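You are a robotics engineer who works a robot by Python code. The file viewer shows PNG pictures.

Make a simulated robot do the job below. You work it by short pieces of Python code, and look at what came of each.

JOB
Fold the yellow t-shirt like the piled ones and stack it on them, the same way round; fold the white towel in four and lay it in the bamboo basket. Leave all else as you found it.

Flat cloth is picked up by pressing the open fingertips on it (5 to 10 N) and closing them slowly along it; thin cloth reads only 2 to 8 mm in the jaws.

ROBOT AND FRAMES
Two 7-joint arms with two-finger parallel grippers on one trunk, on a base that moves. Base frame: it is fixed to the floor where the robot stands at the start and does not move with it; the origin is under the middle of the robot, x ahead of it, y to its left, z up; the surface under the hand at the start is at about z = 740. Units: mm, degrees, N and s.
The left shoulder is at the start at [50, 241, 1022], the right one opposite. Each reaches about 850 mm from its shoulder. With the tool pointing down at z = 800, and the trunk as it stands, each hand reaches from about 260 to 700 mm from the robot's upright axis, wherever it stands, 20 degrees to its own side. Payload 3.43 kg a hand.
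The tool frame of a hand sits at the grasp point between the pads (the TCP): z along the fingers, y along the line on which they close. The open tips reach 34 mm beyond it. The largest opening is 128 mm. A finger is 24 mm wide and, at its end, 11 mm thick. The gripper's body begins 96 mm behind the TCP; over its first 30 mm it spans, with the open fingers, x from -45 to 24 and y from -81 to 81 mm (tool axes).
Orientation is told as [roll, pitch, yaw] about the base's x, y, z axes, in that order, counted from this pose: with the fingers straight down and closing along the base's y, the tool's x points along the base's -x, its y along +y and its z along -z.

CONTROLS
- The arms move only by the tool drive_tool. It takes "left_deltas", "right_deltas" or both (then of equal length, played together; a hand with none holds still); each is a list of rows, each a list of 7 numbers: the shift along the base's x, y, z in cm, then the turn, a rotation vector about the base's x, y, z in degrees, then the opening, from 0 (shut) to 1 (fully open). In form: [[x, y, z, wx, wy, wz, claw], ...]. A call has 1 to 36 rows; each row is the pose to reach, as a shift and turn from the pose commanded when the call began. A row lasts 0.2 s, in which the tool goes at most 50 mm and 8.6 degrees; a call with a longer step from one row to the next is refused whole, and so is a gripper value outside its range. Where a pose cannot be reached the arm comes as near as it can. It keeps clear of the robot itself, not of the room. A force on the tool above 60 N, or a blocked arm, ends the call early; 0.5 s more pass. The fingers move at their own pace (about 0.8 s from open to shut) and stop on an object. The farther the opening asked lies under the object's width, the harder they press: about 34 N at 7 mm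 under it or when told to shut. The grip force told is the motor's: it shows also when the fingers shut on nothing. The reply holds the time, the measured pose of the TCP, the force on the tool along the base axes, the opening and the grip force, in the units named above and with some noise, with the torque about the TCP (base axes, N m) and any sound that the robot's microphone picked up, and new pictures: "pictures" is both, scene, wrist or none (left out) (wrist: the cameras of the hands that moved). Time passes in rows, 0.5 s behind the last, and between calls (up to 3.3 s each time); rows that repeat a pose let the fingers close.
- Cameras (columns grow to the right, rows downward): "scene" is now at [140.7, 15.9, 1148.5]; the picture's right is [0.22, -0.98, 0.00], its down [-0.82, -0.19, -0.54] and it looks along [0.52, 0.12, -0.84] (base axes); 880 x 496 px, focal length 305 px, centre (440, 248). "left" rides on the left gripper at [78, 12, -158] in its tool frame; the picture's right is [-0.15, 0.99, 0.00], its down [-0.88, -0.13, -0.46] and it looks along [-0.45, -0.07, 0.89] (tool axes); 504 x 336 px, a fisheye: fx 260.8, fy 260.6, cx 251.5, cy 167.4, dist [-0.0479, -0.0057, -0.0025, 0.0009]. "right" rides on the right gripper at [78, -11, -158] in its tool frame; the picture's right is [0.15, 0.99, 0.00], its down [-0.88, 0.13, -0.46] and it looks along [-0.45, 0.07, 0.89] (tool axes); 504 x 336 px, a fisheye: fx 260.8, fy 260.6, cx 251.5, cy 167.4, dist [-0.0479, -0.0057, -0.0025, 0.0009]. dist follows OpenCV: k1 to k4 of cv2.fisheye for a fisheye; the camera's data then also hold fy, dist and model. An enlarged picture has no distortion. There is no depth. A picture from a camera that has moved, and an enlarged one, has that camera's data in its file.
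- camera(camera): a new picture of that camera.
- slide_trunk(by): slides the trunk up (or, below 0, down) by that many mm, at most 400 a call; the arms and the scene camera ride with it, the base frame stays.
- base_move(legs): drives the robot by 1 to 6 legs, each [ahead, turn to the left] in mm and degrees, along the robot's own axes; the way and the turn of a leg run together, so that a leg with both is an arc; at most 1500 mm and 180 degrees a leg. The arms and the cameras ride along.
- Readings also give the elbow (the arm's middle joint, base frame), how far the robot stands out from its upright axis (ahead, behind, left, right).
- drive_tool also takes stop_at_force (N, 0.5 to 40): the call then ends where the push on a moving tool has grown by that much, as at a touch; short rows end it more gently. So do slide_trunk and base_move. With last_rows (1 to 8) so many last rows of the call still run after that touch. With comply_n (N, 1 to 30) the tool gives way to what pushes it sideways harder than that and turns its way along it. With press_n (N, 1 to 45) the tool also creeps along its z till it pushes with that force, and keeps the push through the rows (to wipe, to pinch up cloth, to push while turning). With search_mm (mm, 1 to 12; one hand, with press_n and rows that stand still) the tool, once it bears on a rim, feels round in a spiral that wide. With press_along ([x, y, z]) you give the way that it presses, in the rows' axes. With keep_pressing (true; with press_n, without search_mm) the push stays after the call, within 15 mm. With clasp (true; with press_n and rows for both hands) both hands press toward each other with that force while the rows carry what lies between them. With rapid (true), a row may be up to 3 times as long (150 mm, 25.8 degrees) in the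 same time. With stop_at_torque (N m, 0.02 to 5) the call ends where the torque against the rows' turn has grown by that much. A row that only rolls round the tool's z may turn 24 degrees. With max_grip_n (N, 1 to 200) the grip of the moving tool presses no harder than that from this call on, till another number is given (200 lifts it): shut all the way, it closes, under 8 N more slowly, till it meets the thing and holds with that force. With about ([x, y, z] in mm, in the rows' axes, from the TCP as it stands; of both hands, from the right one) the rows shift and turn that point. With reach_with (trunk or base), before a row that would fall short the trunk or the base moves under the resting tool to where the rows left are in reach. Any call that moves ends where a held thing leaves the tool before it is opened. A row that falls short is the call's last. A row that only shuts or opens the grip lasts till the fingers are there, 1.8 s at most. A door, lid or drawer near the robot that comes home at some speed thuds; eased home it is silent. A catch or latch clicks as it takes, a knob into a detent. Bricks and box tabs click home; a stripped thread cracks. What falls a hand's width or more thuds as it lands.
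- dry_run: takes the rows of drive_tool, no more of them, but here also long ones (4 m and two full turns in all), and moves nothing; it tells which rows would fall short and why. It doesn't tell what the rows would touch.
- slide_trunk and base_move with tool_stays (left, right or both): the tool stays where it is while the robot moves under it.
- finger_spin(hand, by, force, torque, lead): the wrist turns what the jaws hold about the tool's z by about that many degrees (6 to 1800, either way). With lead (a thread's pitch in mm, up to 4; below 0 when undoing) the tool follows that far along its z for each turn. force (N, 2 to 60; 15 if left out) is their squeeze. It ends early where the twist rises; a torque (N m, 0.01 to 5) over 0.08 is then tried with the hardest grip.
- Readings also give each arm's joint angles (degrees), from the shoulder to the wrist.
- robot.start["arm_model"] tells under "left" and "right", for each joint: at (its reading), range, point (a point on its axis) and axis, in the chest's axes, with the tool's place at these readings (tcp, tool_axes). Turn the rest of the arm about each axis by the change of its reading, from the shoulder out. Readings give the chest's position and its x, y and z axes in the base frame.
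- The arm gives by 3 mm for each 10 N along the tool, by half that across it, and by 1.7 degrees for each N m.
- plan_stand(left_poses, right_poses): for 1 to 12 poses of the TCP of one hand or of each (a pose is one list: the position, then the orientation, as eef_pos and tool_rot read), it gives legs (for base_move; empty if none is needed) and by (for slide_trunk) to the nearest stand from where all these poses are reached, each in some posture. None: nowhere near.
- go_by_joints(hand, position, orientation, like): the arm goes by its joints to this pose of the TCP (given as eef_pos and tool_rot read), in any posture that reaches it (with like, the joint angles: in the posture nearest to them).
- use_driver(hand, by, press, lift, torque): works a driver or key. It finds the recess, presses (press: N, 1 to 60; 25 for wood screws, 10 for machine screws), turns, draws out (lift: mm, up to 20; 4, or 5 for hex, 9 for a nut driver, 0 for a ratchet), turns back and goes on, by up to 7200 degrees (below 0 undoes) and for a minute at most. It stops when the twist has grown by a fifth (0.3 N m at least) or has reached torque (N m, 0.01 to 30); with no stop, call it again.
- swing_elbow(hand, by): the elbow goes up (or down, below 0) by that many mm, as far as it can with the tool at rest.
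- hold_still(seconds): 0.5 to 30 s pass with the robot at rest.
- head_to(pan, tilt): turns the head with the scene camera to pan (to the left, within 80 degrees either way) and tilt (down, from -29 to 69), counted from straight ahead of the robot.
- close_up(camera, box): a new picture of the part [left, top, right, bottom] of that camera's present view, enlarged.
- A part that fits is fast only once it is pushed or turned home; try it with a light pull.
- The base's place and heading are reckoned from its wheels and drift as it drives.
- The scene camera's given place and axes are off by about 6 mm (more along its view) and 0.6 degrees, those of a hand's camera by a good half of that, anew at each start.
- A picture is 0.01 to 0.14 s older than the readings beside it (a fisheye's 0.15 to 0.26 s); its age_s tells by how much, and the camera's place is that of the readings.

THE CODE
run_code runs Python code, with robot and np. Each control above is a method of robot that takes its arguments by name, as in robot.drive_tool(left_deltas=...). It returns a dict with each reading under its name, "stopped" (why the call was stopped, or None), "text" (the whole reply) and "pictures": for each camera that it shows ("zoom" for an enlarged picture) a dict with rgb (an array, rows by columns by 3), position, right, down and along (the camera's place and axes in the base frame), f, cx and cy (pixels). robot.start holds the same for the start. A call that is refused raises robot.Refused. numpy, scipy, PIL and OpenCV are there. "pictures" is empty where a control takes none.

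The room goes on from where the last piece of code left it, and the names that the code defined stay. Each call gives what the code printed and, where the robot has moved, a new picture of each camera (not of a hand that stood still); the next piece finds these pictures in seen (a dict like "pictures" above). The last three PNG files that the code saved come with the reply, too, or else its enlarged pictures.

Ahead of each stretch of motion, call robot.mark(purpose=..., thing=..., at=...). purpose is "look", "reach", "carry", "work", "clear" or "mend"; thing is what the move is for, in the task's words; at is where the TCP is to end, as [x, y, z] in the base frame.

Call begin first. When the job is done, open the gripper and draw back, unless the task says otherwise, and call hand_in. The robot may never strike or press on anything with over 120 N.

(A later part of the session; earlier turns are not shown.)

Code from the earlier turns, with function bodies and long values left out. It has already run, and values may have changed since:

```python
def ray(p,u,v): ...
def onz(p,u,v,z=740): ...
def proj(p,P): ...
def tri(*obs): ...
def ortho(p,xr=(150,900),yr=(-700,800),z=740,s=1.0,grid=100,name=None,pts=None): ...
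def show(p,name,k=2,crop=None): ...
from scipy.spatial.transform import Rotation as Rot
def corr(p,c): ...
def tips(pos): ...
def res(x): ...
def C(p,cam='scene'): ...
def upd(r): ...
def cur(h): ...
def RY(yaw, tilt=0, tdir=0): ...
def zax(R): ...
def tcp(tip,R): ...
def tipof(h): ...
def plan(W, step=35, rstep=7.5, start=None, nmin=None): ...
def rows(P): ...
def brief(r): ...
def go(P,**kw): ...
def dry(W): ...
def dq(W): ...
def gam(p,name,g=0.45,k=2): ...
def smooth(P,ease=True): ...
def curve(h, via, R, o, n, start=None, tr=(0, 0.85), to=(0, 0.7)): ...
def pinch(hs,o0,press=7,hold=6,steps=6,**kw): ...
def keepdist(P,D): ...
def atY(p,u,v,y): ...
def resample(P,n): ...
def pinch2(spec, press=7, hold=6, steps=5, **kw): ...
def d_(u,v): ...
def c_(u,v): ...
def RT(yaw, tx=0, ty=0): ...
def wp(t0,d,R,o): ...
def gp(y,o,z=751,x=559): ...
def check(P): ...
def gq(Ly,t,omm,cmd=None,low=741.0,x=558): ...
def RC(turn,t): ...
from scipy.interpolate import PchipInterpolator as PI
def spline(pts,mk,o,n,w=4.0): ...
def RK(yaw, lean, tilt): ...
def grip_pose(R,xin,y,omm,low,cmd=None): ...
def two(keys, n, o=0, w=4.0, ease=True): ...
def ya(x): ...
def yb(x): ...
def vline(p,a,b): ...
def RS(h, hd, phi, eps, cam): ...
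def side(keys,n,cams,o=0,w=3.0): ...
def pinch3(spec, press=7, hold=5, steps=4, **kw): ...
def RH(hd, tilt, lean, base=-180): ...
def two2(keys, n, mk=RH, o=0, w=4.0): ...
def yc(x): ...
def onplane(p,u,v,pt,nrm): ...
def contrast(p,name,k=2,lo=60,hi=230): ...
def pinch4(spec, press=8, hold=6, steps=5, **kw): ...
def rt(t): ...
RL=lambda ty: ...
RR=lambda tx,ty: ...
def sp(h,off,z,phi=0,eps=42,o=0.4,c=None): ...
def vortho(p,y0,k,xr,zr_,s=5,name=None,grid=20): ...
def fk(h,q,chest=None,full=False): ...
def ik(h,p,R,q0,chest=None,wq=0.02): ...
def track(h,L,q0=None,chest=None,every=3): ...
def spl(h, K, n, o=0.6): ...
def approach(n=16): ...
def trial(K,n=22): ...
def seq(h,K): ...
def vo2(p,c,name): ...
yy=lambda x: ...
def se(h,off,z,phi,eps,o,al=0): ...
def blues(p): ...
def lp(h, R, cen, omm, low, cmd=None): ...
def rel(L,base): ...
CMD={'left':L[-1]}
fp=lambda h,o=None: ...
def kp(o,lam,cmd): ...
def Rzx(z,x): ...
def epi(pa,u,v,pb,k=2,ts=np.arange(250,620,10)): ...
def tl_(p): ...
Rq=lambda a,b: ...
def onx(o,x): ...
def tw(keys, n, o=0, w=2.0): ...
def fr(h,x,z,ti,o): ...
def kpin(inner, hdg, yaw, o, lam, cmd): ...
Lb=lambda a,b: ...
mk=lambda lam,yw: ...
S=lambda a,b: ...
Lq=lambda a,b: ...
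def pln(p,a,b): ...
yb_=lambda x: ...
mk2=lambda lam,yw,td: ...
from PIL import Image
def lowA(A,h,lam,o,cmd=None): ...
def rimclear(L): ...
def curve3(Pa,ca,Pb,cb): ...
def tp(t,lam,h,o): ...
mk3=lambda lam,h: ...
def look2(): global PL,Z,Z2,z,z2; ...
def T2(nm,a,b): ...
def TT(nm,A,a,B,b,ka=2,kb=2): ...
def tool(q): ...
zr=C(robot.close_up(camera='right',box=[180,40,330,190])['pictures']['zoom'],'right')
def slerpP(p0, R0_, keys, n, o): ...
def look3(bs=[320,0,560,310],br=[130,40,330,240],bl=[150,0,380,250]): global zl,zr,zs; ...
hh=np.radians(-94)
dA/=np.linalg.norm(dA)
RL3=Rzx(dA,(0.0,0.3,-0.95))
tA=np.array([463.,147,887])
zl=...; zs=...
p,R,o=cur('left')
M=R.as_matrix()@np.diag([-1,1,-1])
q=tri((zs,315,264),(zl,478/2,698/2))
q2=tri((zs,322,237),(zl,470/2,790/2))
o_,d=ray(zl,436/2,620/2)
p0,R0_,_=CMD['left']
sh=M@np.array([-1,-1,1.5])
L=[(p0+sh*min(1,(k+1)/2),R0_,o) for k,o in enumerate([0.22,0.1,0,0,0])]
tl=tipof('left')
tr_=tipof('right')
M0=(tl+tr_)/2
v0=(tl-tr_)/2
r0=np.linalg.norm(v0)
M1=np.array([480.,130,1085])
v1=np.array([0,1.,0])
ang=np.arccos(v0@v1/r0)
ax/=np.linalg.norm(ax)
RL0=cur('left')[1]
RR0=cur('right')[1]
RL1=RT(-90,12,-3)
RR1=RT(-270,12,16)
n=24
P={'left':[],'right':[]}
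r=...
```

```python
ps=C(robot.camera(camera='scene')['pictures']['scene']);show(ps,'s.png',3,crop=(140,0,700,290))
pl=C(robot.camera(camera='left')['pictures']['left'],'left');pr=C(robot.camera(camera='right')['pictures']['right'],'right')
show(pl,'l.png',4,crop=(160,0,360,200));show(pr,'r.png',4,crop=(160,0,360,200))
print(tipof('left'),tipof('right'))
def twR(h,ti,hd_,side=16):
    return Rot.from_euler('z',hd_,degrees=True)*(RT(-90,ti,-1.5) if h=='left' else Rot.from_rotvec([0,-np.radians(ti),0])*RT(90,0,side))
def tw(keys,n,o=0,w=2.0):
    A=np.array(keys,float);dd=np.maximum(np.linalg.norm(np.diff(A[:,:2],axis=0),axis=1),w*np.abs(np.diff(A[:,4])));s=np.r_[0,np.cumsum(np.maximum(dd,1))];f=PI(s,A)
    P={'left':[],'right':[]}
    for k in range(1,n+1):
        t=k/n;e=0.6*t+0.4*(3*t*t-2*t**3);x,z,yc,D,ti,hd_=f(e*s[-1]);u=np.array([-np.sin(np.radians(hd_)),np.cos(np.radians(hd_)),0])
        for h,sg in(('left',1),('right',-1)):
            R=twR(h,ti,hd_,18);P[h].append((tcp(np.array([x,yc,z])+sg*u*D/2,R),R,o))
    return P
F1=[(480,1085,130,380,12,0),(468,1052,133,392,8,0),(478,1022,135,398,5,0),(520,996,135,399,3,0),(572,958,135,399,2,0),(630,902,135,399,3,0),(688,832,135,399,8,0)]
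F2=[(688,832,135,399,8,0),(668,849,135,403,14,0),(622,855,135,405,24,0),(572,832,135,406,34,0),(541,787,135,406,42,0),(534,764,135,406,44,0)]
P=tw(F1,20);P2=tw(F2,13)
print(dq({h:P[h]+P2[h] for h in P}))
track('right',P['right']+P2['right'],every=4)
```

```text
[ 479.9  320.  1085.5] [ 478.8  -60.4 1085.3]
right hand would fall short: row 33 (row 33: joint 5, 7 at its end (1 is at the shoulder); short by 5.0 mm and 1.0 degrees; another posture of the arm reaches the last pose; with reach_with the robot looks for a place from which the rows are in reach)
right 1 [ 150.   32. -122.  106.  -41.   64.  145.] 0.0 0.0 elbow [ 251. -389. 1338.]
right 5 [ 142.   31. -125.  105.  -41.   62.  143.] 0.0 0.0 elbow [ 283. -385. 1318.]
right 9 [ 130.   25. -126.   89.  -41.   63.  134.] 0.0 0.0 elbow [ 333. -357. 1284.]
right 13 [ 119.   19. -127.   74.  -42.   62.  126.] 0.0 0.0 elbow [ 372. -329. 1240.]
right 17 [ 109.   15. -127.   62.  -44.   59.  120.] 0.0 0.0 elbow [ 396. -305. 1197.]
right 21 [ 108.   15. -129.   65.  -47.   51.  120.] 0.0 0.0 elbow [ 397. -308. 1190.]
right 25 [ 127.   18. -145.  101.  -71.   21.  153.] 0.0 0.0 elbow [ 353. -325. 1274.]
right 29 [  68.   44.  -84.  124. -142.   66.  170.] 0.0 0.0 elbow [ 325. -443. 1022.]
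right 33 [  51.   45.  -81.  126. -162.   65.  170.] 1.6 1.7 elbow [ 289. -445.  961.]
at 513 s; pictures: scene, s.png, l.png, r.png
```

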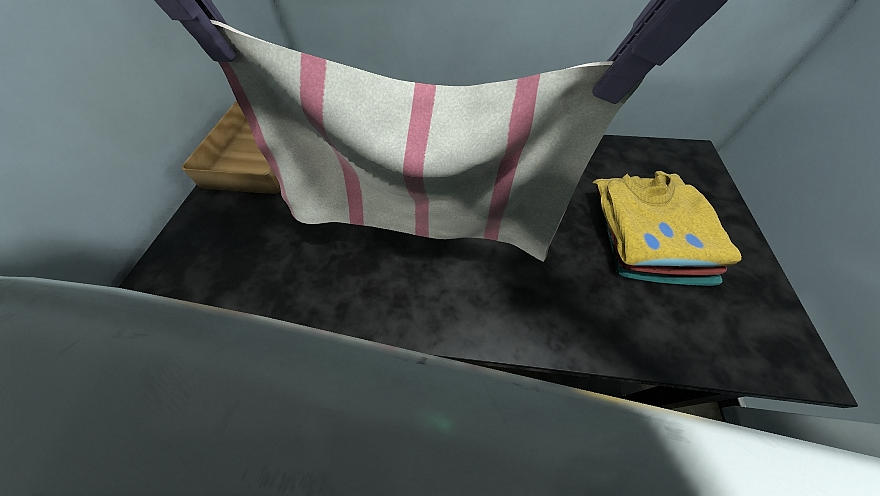

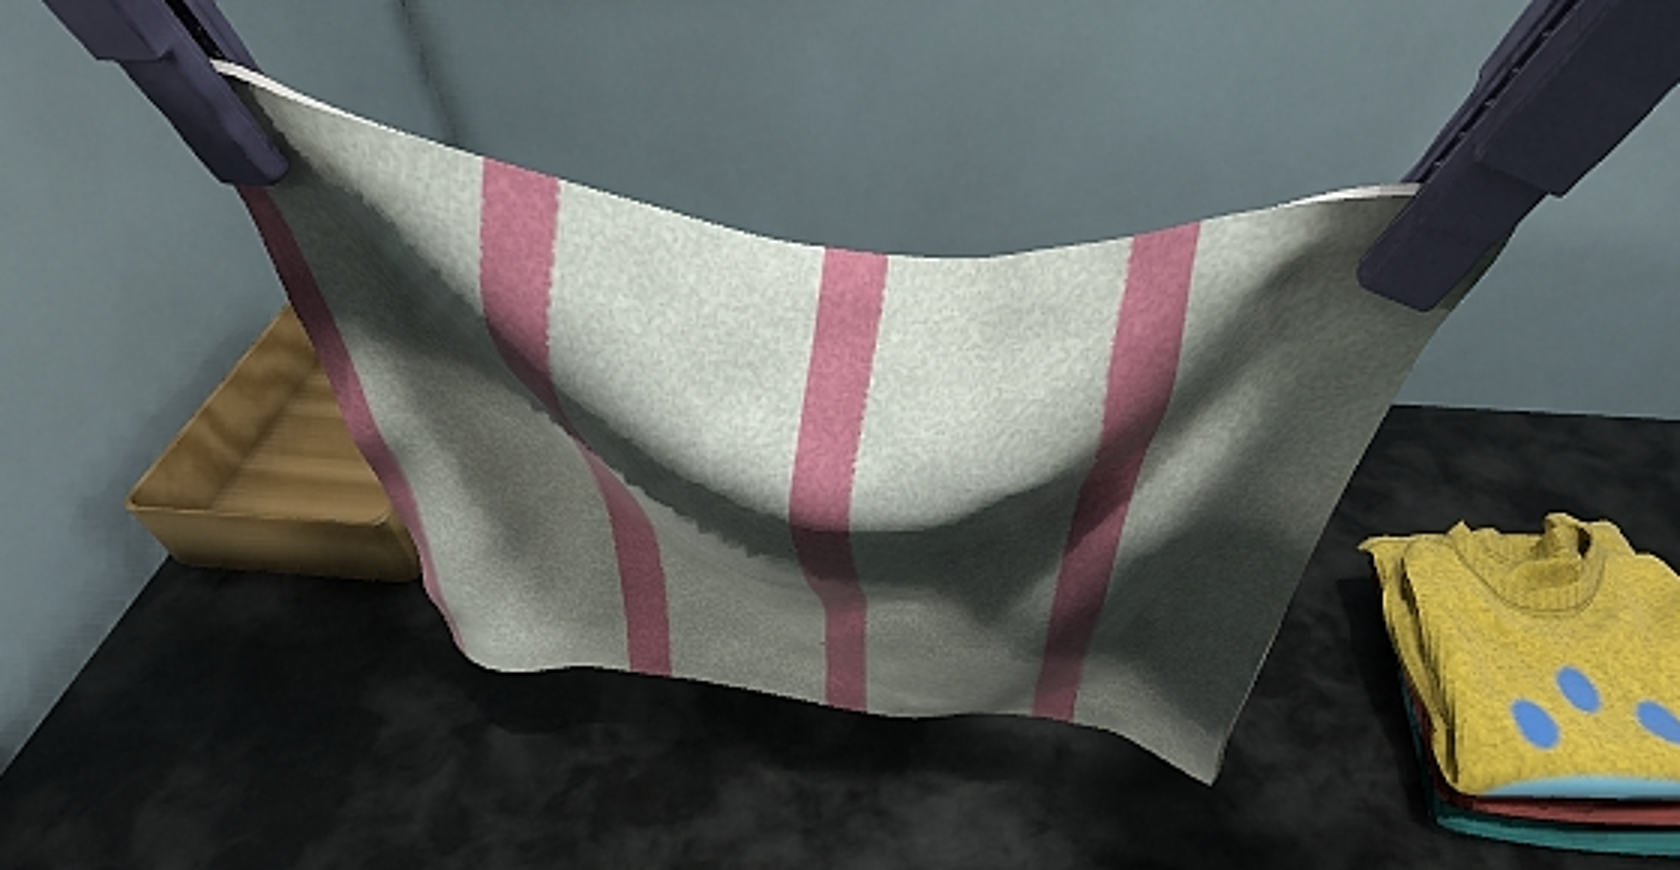

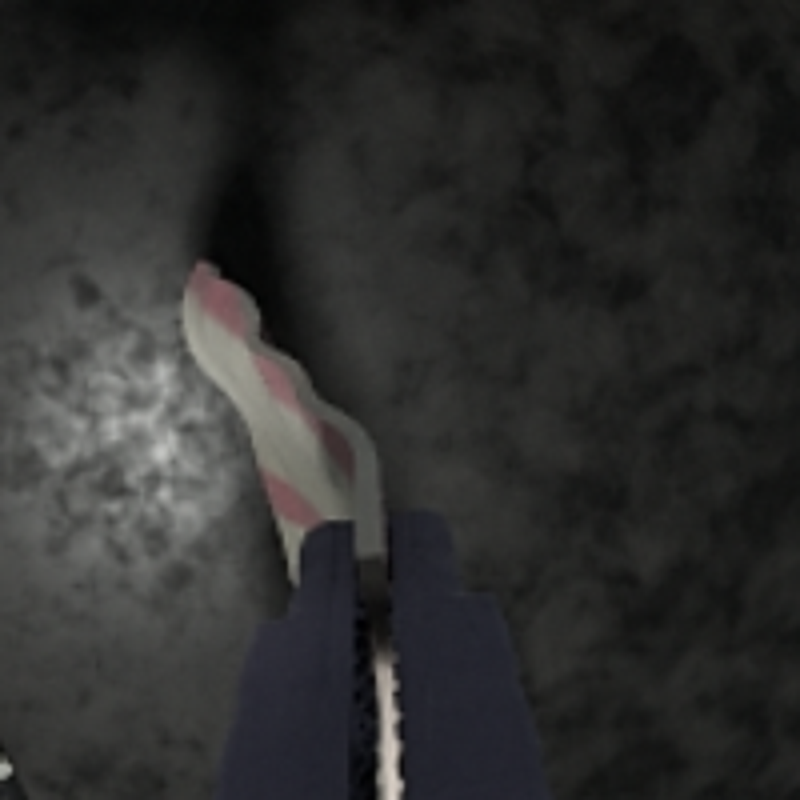

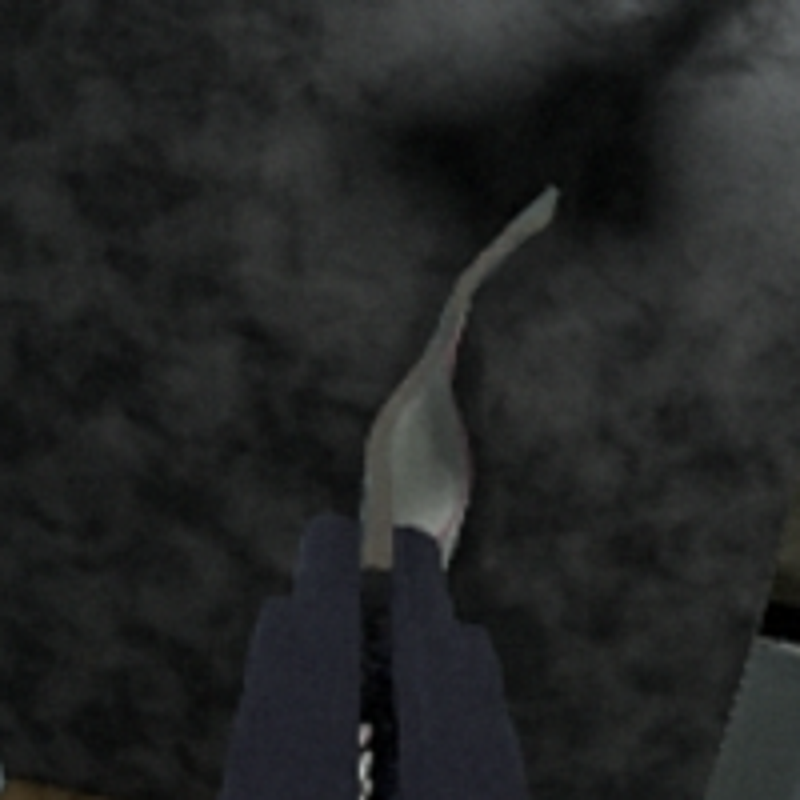

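```python
def twR(h,ti,hd_,side=16):
    if h=='left': return Rot.from_euler('z',hd_,degrees=True)*RT(-90,ti,-1.5)
    return Rot.from_euler('z',hd_,degrees=True)*Rot.from_rotvec([0,-np.radians(ti*0.72),0])*RT(90,0,16-max(ti-10,0)*0.2)
P=tw(F1,20);P2=tw(F2,13)
t=dq({h:P[h]+P2[h] for h in P});print(t)
track('right',P['right']+P2['right'],every=8)
if t.startswith('every') and check(P):
    robot.mark(purpose='work',thing='white towel',at=[float(v) for v in P['left'][-1][0]])
    r=go(P);CMD['left']=P['left'][-1];CMD['right']=P['right'][-1]
    zs=C(robot.close_up(camera='scene',box=[250,80,610,290])['pictures']['zoom']);Image.fromarray(zs['rgb']).save('z3.png')
    ortho(zs,xr=(400,800),yr=(-150,410),z=744,s=2,grid=50,name='o.png')
```

```text
every row is in reach
right 1 [ 149.   29. -122.  102.  -39.   68.  144.] 0.0 0.0 elbow [ 260. -376. 1340.]
right 9 [ 130.   23. -126.   87.  -41.   65.  134.] 0.0 0.0 elbow [ 335. -348. 1287.]
right 17 [ 109.   13. -127.   59.  -43.   62.  120.] 0.0 0.0 elbow [ 398. -293. 1195.]
right 25 [ 124.   16. -141.   93.  -59.   34.  143.] 0.0 0.0 elbow [ 363. -312. 1265.]
right 28 [ 129.   14. -145.  108.  -83.   26.  170.] 3.8 3.8 elbow [ 352. -303. 1285.]
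right 29 [ 128.   14. -145.  109.  -85.   26.  170.] 7.5 7.4 elbow [ 356. -303. 1280.]
right 30 [ 126.   14. -145.  110.  -86.   26.  170.] 10.8 10.7 elbow [ 361. -304. 1271.]
right 31 [ 124.   14. -145.  109.  -88.   26.  170.] 13.3 13.2 elbow [ 367. -305. 1262.]
right 32 [ 122.   14. -145.  109.  -89.   26.  170.] 15.1 15.0 elbow [ 372. -305. 1253.]
right 33 [  59.   35.  -80.  120. -146.   81.  170.] 0.0 0.0 elbow [ 332. -405.  973.]
left 20 max step 21.6 max turn 1.7
right 20 max step 21.5 max turn 4.7
every row is in reach
stopped: None t 517.3
left [682.9, 335.6, 865.3] [7.9, -1.8, -90.1] F [-4.7, 1.8, 2.9] open 4.6 grip 3.8 elbow [359.0, 419.0, 1099.0] q [88.2, 38.6, -87.9, 57.2, 87.4, -82.0, -71.4]
right [684.9, -73.4, 864.3] [-6.4, -15.7, 91.7] F [1.5, 1.1, 0.9] open 3.0 grip 34.2 elbow [407.0, -280.0, 1167.0] q [103.5, 10.2, -126.6, 52.3, -45.9, 59.8, 117.2]
left joints allow a turn about the tool's z of: [100.0, -240.0] | right joints allow a turn about the tool's z of: [60.0, -290.0] | robot x, y, heading: [55.5, 0.5, 0.0] | chest position: [54.9, 0.0, 1106.5] | stops so far: 1
at 518 s; pictures: scene, right, left, z3.png, o.png
```

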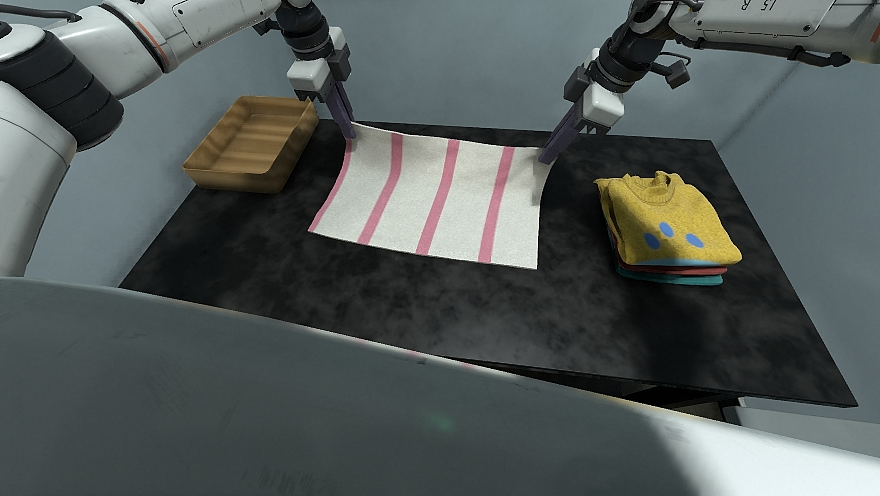

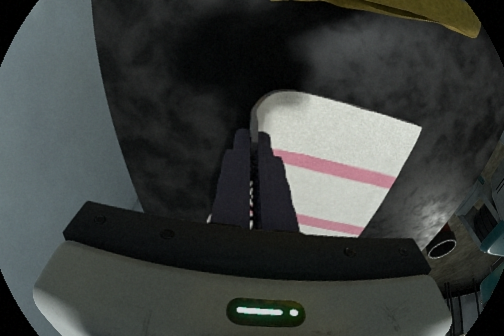

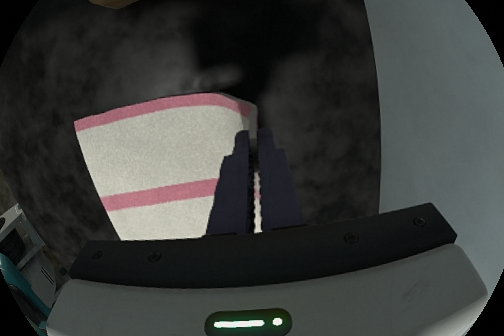

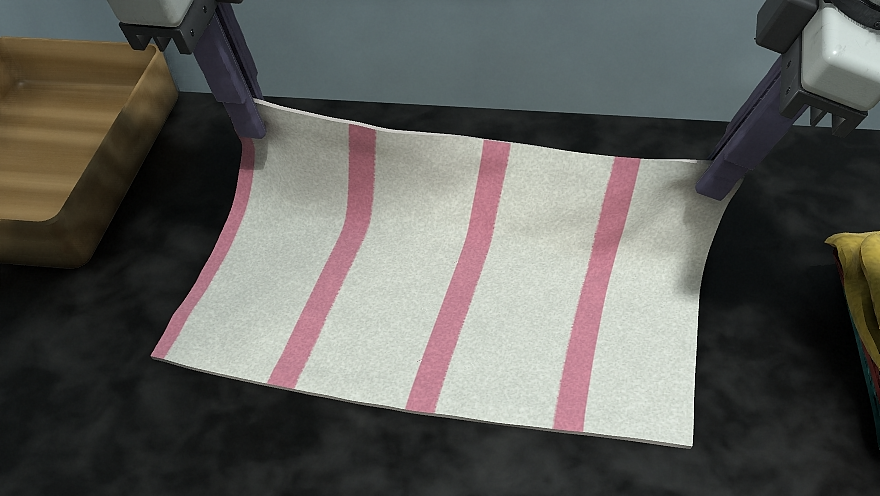

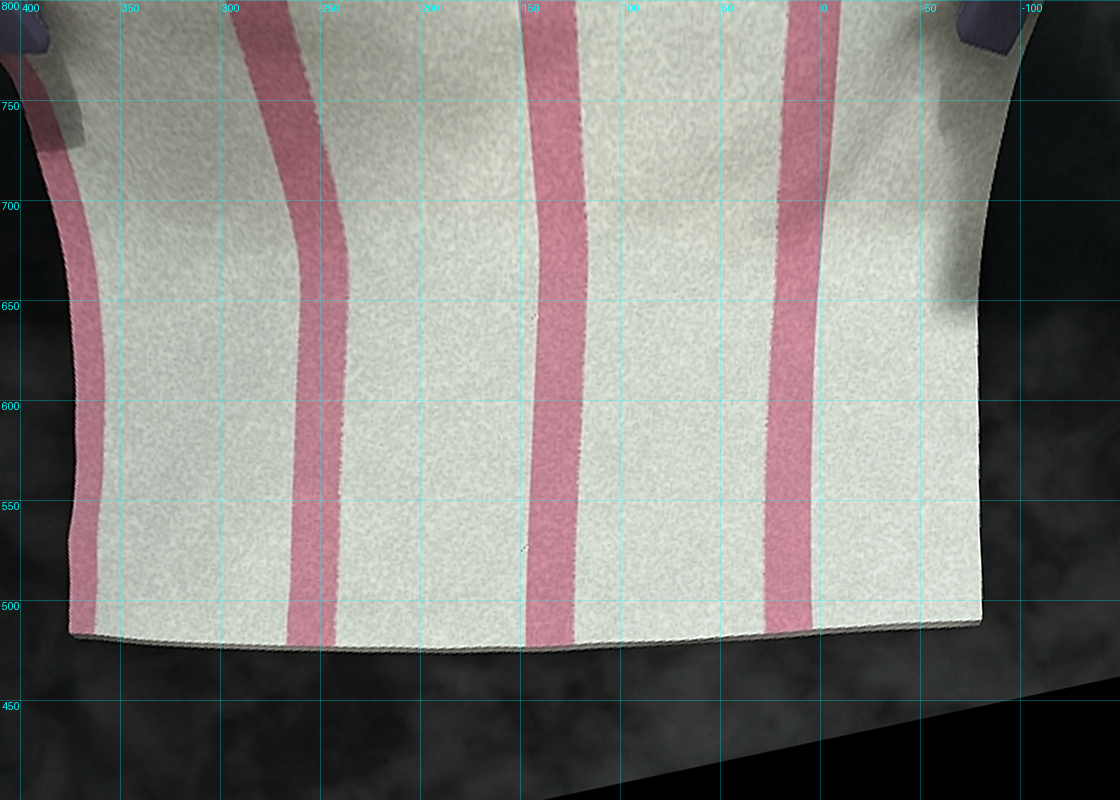

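```python
F2=[(688,832,135,399,8,0),(661,850,139,403,14,0.1),(608,855,145,406,24,0.3),(556,832,150,408,34,0.5),(524,787,152,409,42,0.6)]
P=tw(F2,14)
if check(P):
    robot.mark(purpose='work',thing='white towel',at=[float(v) for v in P['left'][-1][0]])
    r=go(P);CMD['left']=P['left'][-1];CMD['right']=P['right'][-1]
    zs=C(robot.close_up(camera='scene',box=[260,110,600,300])['pictures']['zoom']);Image.fromarray(zs['rgb']).save('z3.png')
    ortho(zs,xr=(420,720),yr=(-150,410),z=744,s=2,grid=50,name='o.png')
    pl=C(robot.camera(camera='left')['pictures']['left'],'left');pr=C(robot.camera(camera='right')['pictures']['right'],'right')
    I=Image.new('RGB',(1600,800));I.paste(Image.fromarray(pl['rgb']).crop((140,20,360,240)).resize((800,800),Image.BICUBIC),(0,0));I.paste(Image.fromarray(pr['rgb']).crop((140,20,360,240)).resize((800,800),Image.BICUBIC),(800,0));I.save('lr.png')
    print(tipof('left'),tipof('right'))
```

```text
left 14 max step 19.8 max turn 3.1
right 14 max step 18.9 max turn 2.3
every row is in reach
stopped: None t 523.5
left [499.6, 356.8, 812.7] [42.1, -1.3, -89.3] F [-2.7, 0.5, 3.3] open 4.6 grip 4.4 elbow [135.0, 550.0, 1094.0] q [71.2, 87.5, -98.3, 130.9, 29.2, -46.6, -19.1]
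right [509.1, -58.2, 816.4] [-30.2, -8.7, 95.2] F [2.3, -0.8, 1.0] open 3.0 grip 33.7 elbow [314.0, -372.0, 919.0] q [46.0, 28.3, -61.7, 121.4, -148.1, 92.7, 158.7]
left joints allow a turn about the tool's z of: [150.0, -190.0] | right joints allow a turn about the tool's z of: [30.0, -360.0] | robot x, y, heading: [55.5, 0.5, 0.0] | chest position: [55.1, 0.1, 1107.9] | stops so far: 1
[522.4 356.5 787.5] [525.7 -52.2 787.4]
at 524 s; pictures: scene, right, left, z3.png, o.png, lr.png
```

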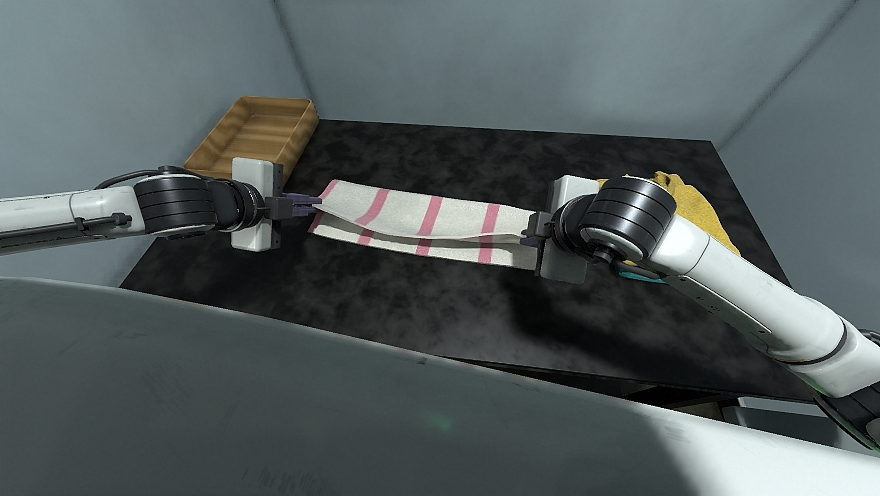

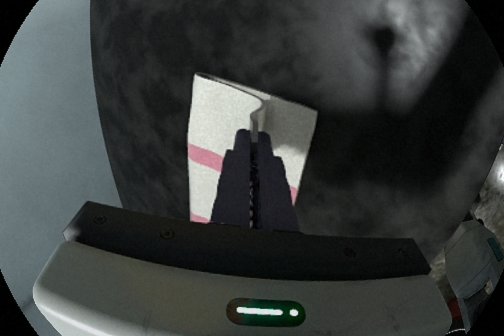

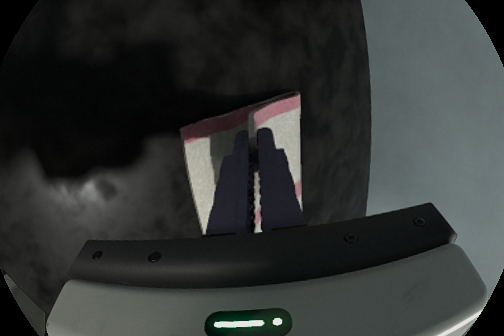

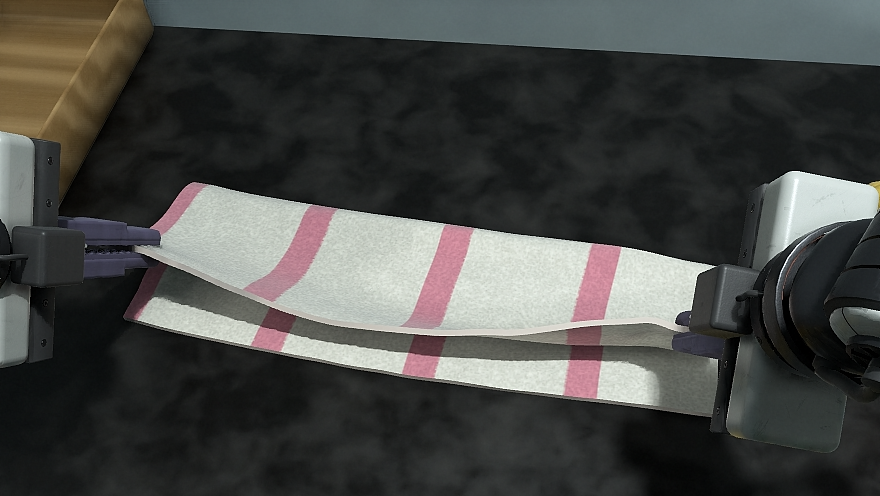

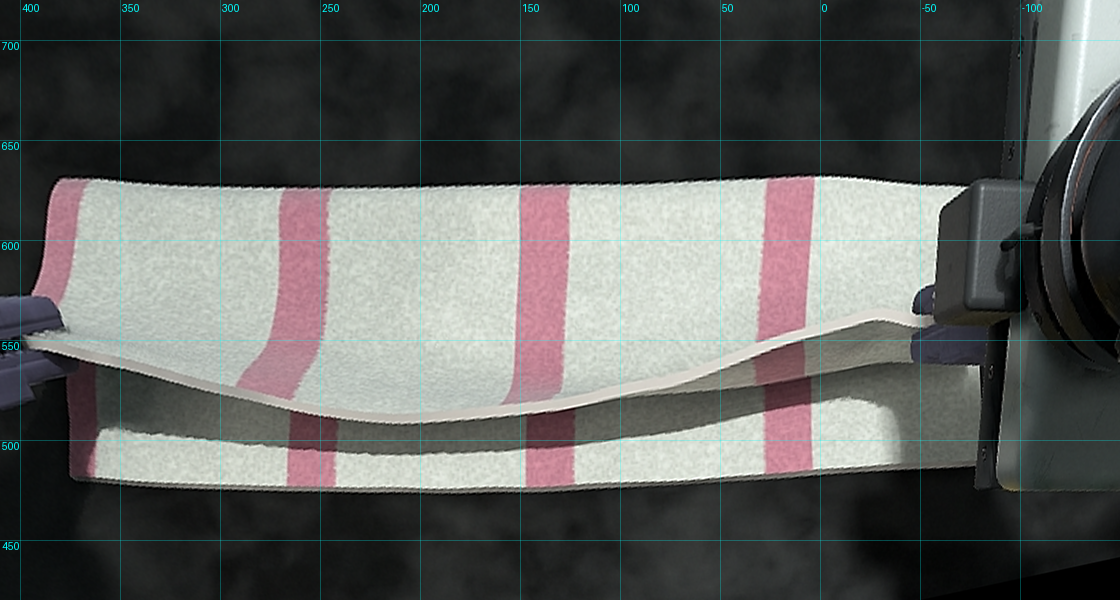

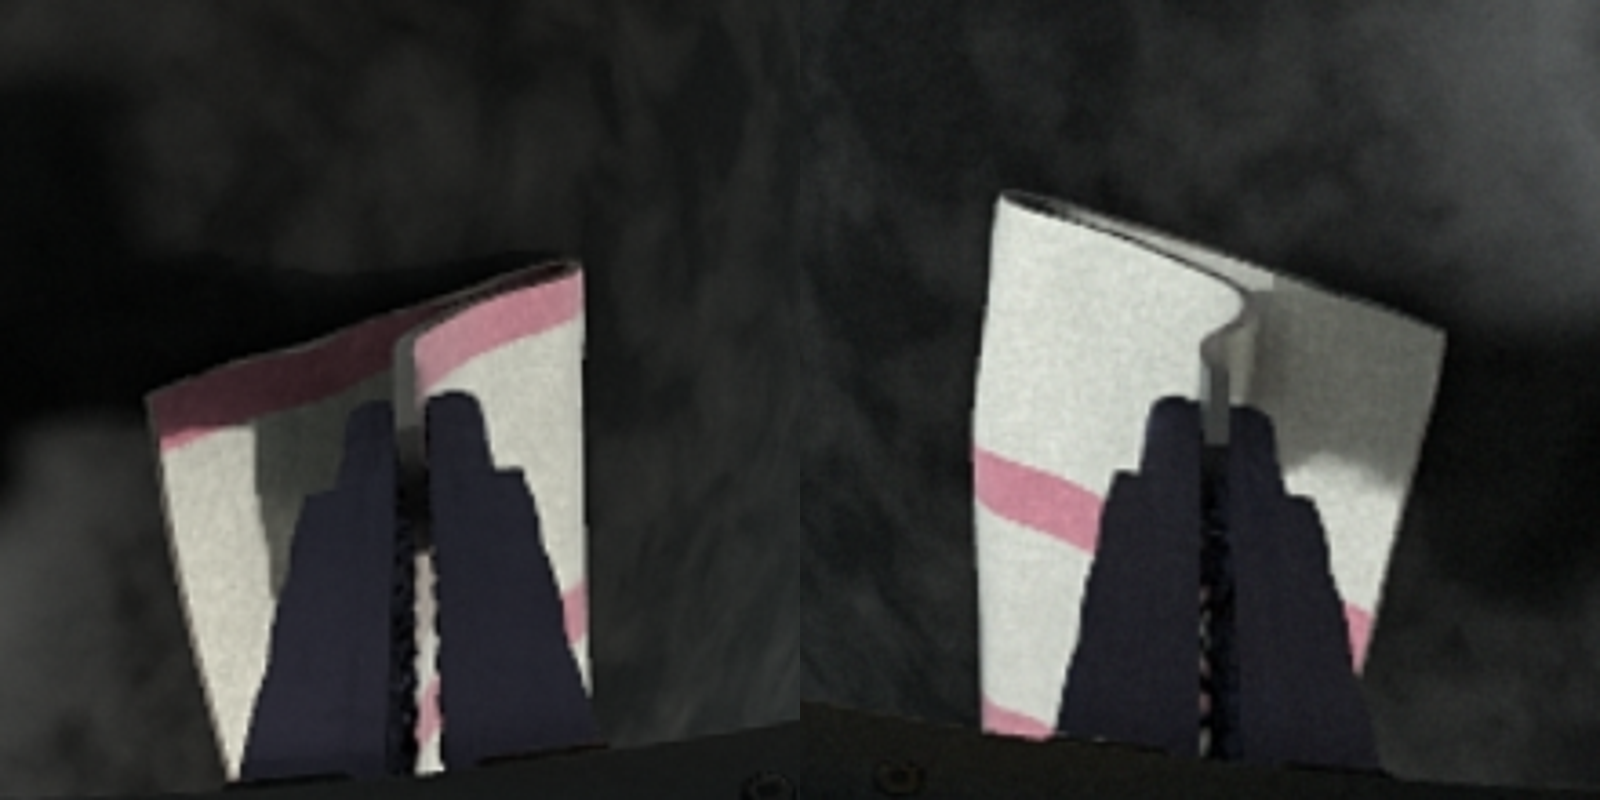

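```python
def fr(h,x,z,ti,o):
    y=357.5 if h=='left' else -53;dx=-2.5 if h=='left' else 2.0
    R=twR(h,ti,0.6);return (tcp((x+dx,y,z),R),R,o)
ks=[(519,775,43,0),(516,764,44,0),(515,761.5,44,0.10),(512,762.5,44,0.16),(503,763.5,44,0.17),(490,763.5,44,0.17),(476,765,44,0.17),(464,775,42,0.17),(457,800,37,0.17)]
P={h:[fr(h,*k) for k in ks] for h in('left','right')}
if check(P):
    robot.mark(purpose='work',thing='white towel',at=[float(v) for v in P['left'][2][0]])
    r=go(P);CMD['left']=P['left'][-1];CMD['right']=P['right'][-1]
    zs=C(robot.close_up(camera='scene',box=[260,110,600,300])['pictures']['zoom']);Image.fromarray(zs['rgb']).save('z3.png')
    ortho(zs,xr=(420,720),yr=(-150,410),z=747,s=2,grid=50,name='o.png')
    pl=C(robot.camera(camera='left')['pictures']['left'],'left');pr=C(robot.camera(camera='right')['pictures']['right'],'right')
    a=ortho(pl,xr=(440,680),yr=(220,420),z=747,s=3,grid=20);b=ortho(pr,xr=(440,680),yr=(-140,60),z=747,s=3,grid=20)
    I=Image.new('RGB',(1200,720));I.paste(a,(0,0));I.paste(b,(600,0));I.save('lr.png')
```

```text
left 9 max step 27.3 max turn 5.0
right 9 max step 26.4 max turn 3.7
every row is in reach
stopped: None t 526.0
left [433.7, 358.2, 827.4] [36.9, -1.7, -89.6] F [-2.5, 3.0, 2.7] open 20.5 grip 0.1 elbow [80.0, 551.0, 1117.0] q [67.0, 98.6, -92.7, 141.1, 38.0, -48.3, -26.0]
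right [444.2, -59.1, 830.4] [-27.3, -9.2, 95.7] F [2.6, 1.1, 1.7] open 20.1 grip 0.1 elbow [306.0, -373.0, 910.0] q [43.6, 28.5, -61.3, 132.8, -146.3, 102.0, 164.1]
left joints allow a turn about the tool's z of: [150.0, -200.0] | right joints allow a turn about the tool's z of: [30.0, -360.0] | robot x, y, heading: [55.5, 0.5, 0.0] | chest position: [55.1, 0.0, 1107.4] | stops so far: 1
at 526 s; pictures: scene, right, left, z3.png, o.png, lr.png
```

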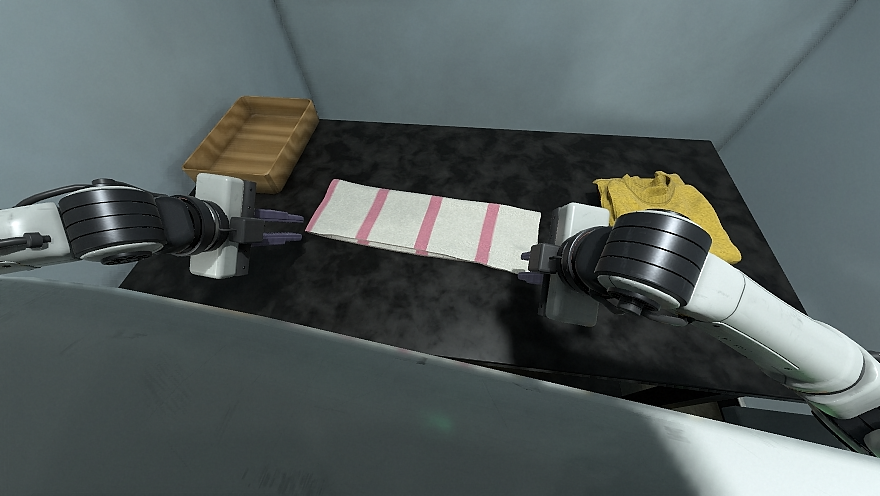

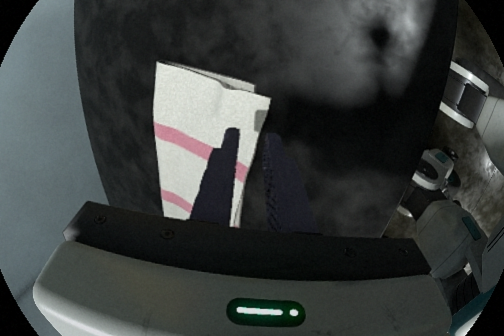

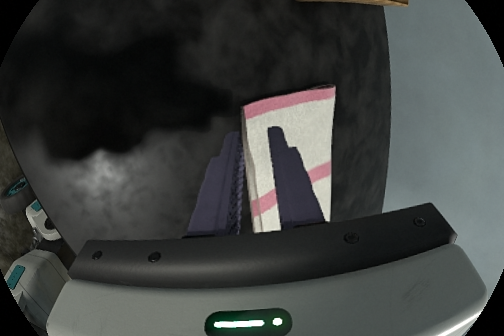

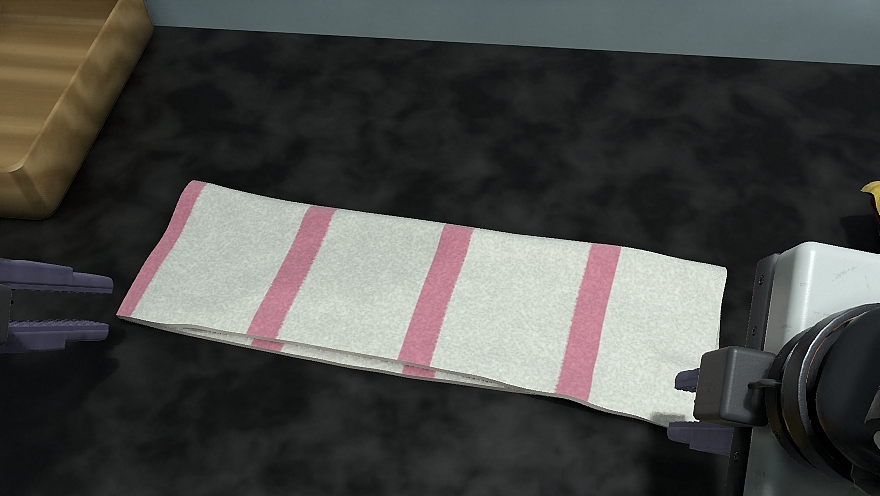

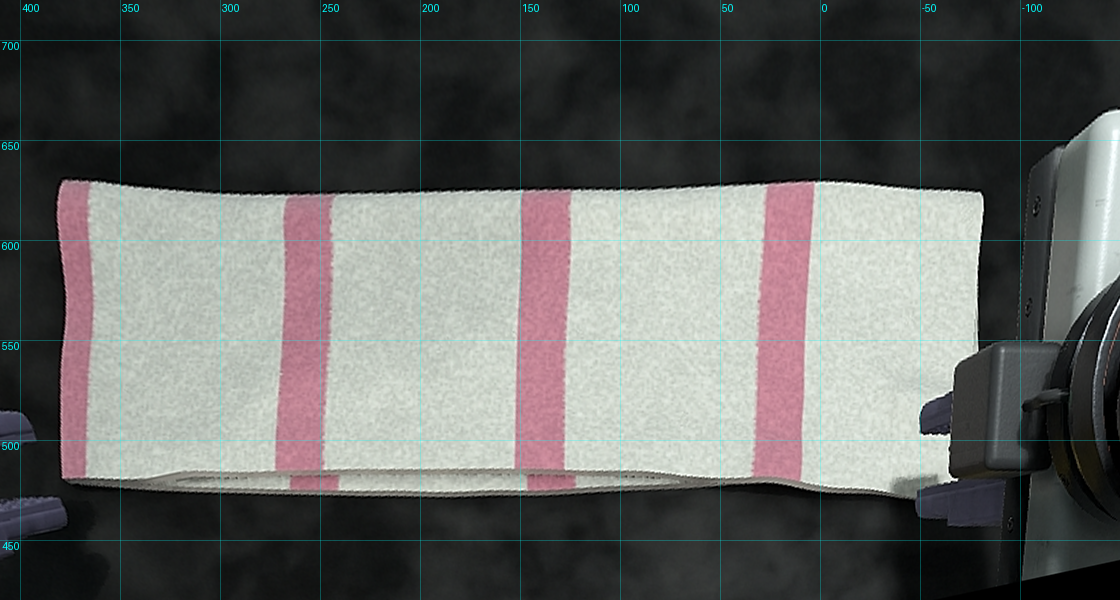

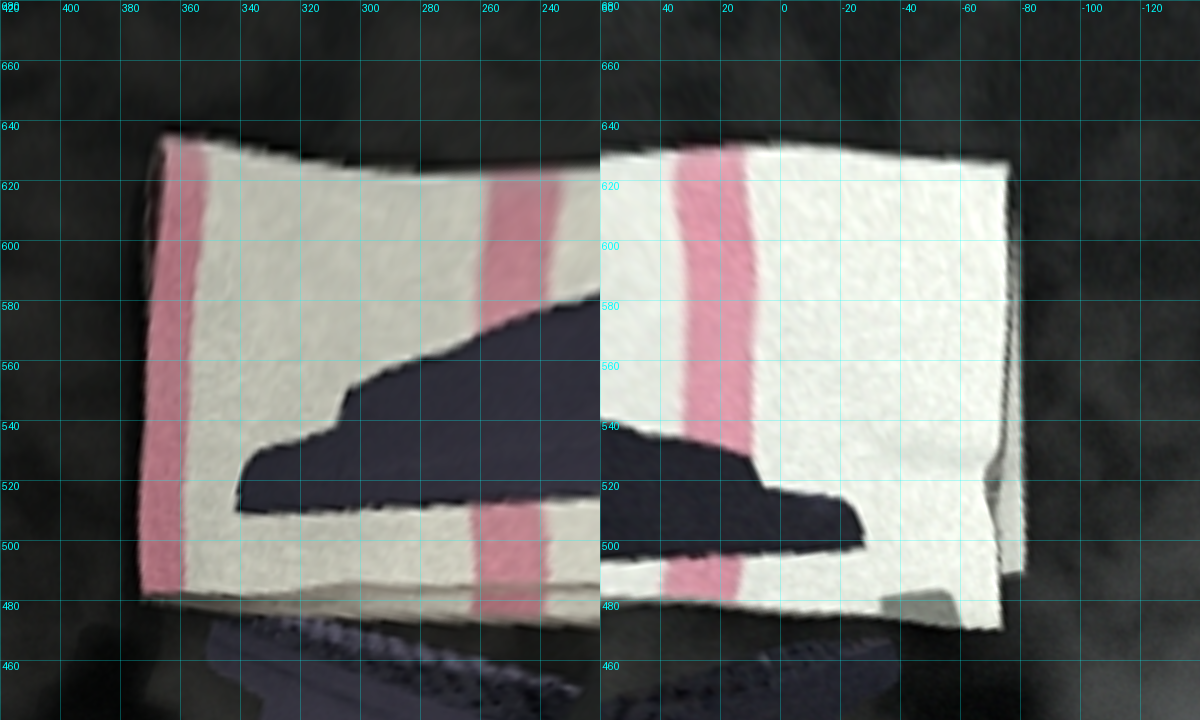

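```python
RP=RT(0,0,7.5);gP=tcp((544,-55,790),RP)
P={'left':curve('left',[(450,300,900),(530,-10,900),gP],RP,0.44,18,start=CMD['left'])}
RRp=RT(125,22,22);gR=tcp((440,-310,900),RRp)
P['right']=curve('right',[(430,-130,890),gR],RRp,0.17,10,start=CMD['right']);P['right']+=[P['right'][-1]]*8
print([int(np.linalg.norm(a[0]-b[0])) for a,b in zip(P['left'],P['right'])])
if check(P):
    robot.mark(purpose='reach',thing='white towel',at=[545.,-58.,780.])
    r=go(P);CMD['left']=P['left'][-1];CMD['right']=P['right'][-1]
    pl=C(robot.camera(camera='left')['pictures']['left'],'left')
    ortho(pl,xr=(440,680),yr=(-150,90),z=747,s=3.5,grid=20,name='ol.png',pts=fp('left'))
```

```text
[421, 426, 434, 441, 449, 456, 460, 461, 457, 448, 420, 395, 371, 350, 332, 318, 309, 305]
left 18 max step 31.0 max turn 6.2
right 18 max step 34.5 max turn 3.2
every row is in reach
stopped: None t 530.0
left [544.1, -58.7, 823.7] [7.6, 0.3, 0.1] F [-1.5, -0.4, -0.8] open 57.6 grip 0.1 elbow [405.0, 176.0, 1064.0] q [81.5, -8.5, -86.7, 57.8, 77.6, -96.5, 66.0]
right [427.9, -322.2, 929.0] [-30.1, -6.2, 122.3] F [2.4, 0.6, 2.1] open 20.1 grip 0.0 elbow [77.1, -543.0, 1176.0] q [35.3, 105.7, -37.2, 131.6, -73.5, 51.0, 87.8]
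left joints allow a turn about the tool's z of: [230.0, -110.0] | right joints allow a turn about the tool's z of: [150.0, -260.0] | robot x, y, heading: [55.5, 0.5, 0.0] | chest position: [55.0, 0.2, 1108.0] | stops so far: 1
at 530 s; pictures: scene, right, left, ol.png
```

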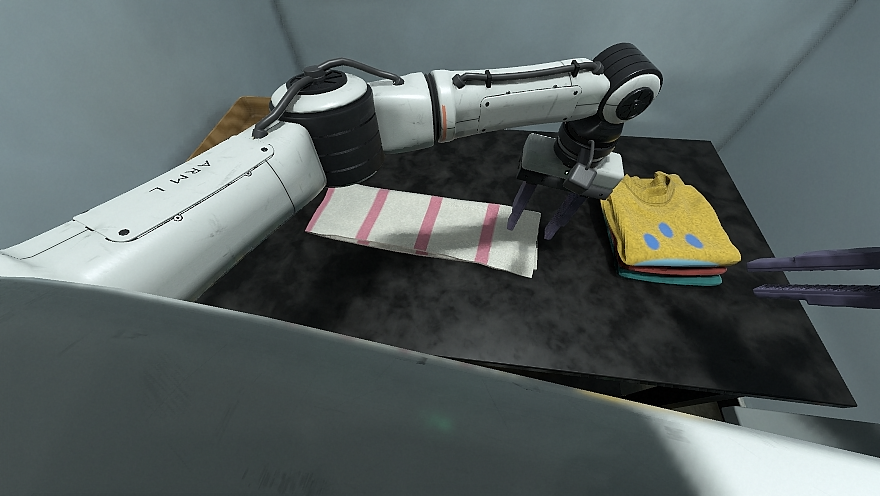

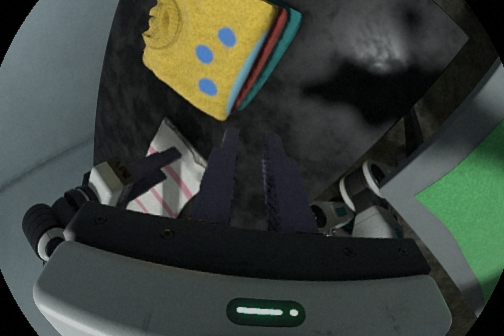

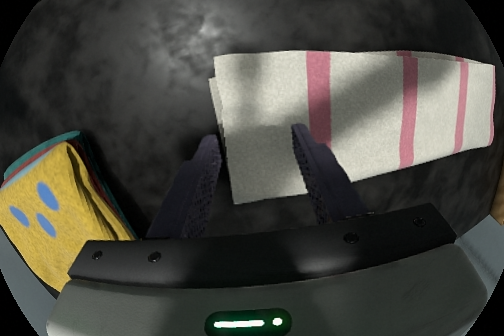

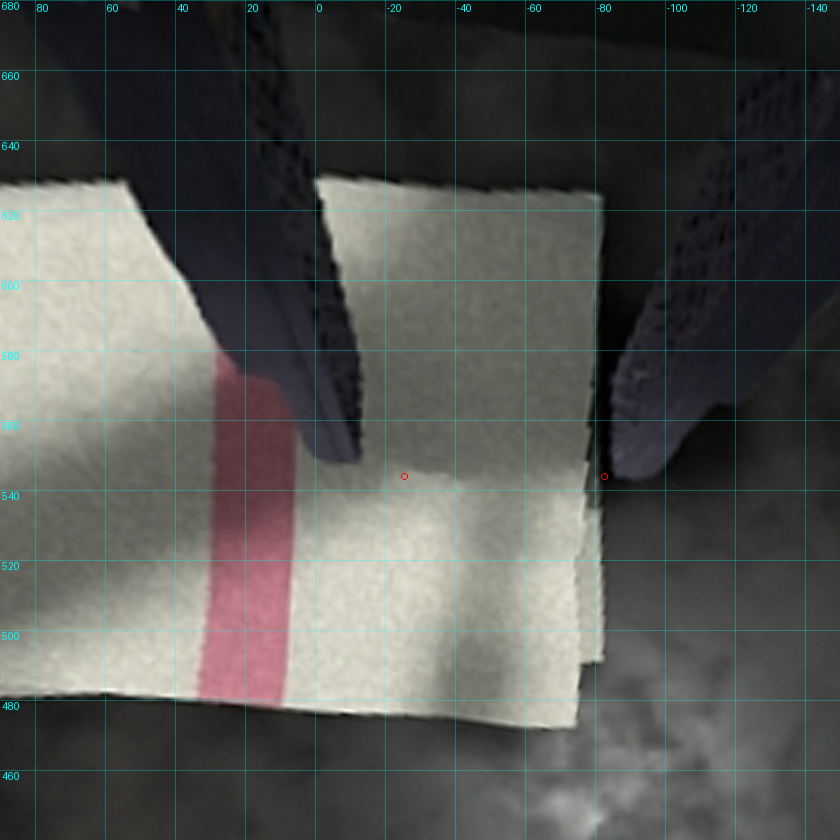

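```python
inn=np.array([546.,-30,746.3])
up=lambda z:inn+np.array([0,0,z])
L=[kpin(up(z),90,0,58,5.6,58) for z in(32,16,6,1,0,0)]
L2=[kpin(inn,90,0,o,lam,c) for o,lam,c in[(58,5.6,50),(52,6,41),(43,6.6,32),(34,7.4,23),(25,8.3,14),(17,9,0),(13,9,0),(13,9,0),(13,9,0)]]
P={'left':L+L2}
if check(P):
    robot.mark(purpose='reach',thing='white towel',at=[float(v) for v in L2[-1][0]])
    r=go({'left':L});print(tipof('left'));CMD['left']=L[-1]
    Fz=r['left_wrist_force'][2]
    if 4<Fz<16:
        r=upd(robot.drive_tool(left_deltas=rel(L2,L[-1])));brief(r);CMD['left']=L2[-1]
    zs=C(robot.close_up(camera='scene',box=[460,180,600,290])['pictures']['zoom']);Image.fromarray(zs['rgb']).save('z3.png')
    zl=C(robot.close_up(camera='left',box=[170,20,370,220])['pictures']['zoom'],'left');Image.fromarray(zl['rgb']).resize((1008,1008),Image.BICUBIC).save('z1.png')
```

```text
left 15 max step 16.0 max turn 2.0
every row is in reach
stopped: None t 531.4
left [545.7, -62.8, 777.9] [5.7, -0.3, 0.2] F [-2.4, 0.8, 2.3] open 57.6 grip 0.1 elbow [401.0, 176.0, 1039.0] q [76.7, -8.4, -88.1, 56.3, 74.3, -91.0, 65.2]
right [427.8, -322.4, 929.1] [-30.1, -6.2, 122.3] F [2.2, 0.4, 2.0] open 20.1 grip 0.1 elbow [76.0, -543.0, 1176.0] q [35.3, 105.7, -37.2, 131.6, -73.5, 51.0, 87.8]
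left joints allow a turn about the tool's z of: [230.0, -110.0] | robot x, y, heading: [55.5, 0.5, 0.0] | chest position: [54.8, 0.1, 1108.1] | stops so far: 1
[545.9 -59.4 744.1]
at 531 s; pictures: scene, left, z3.png, z1.png
```

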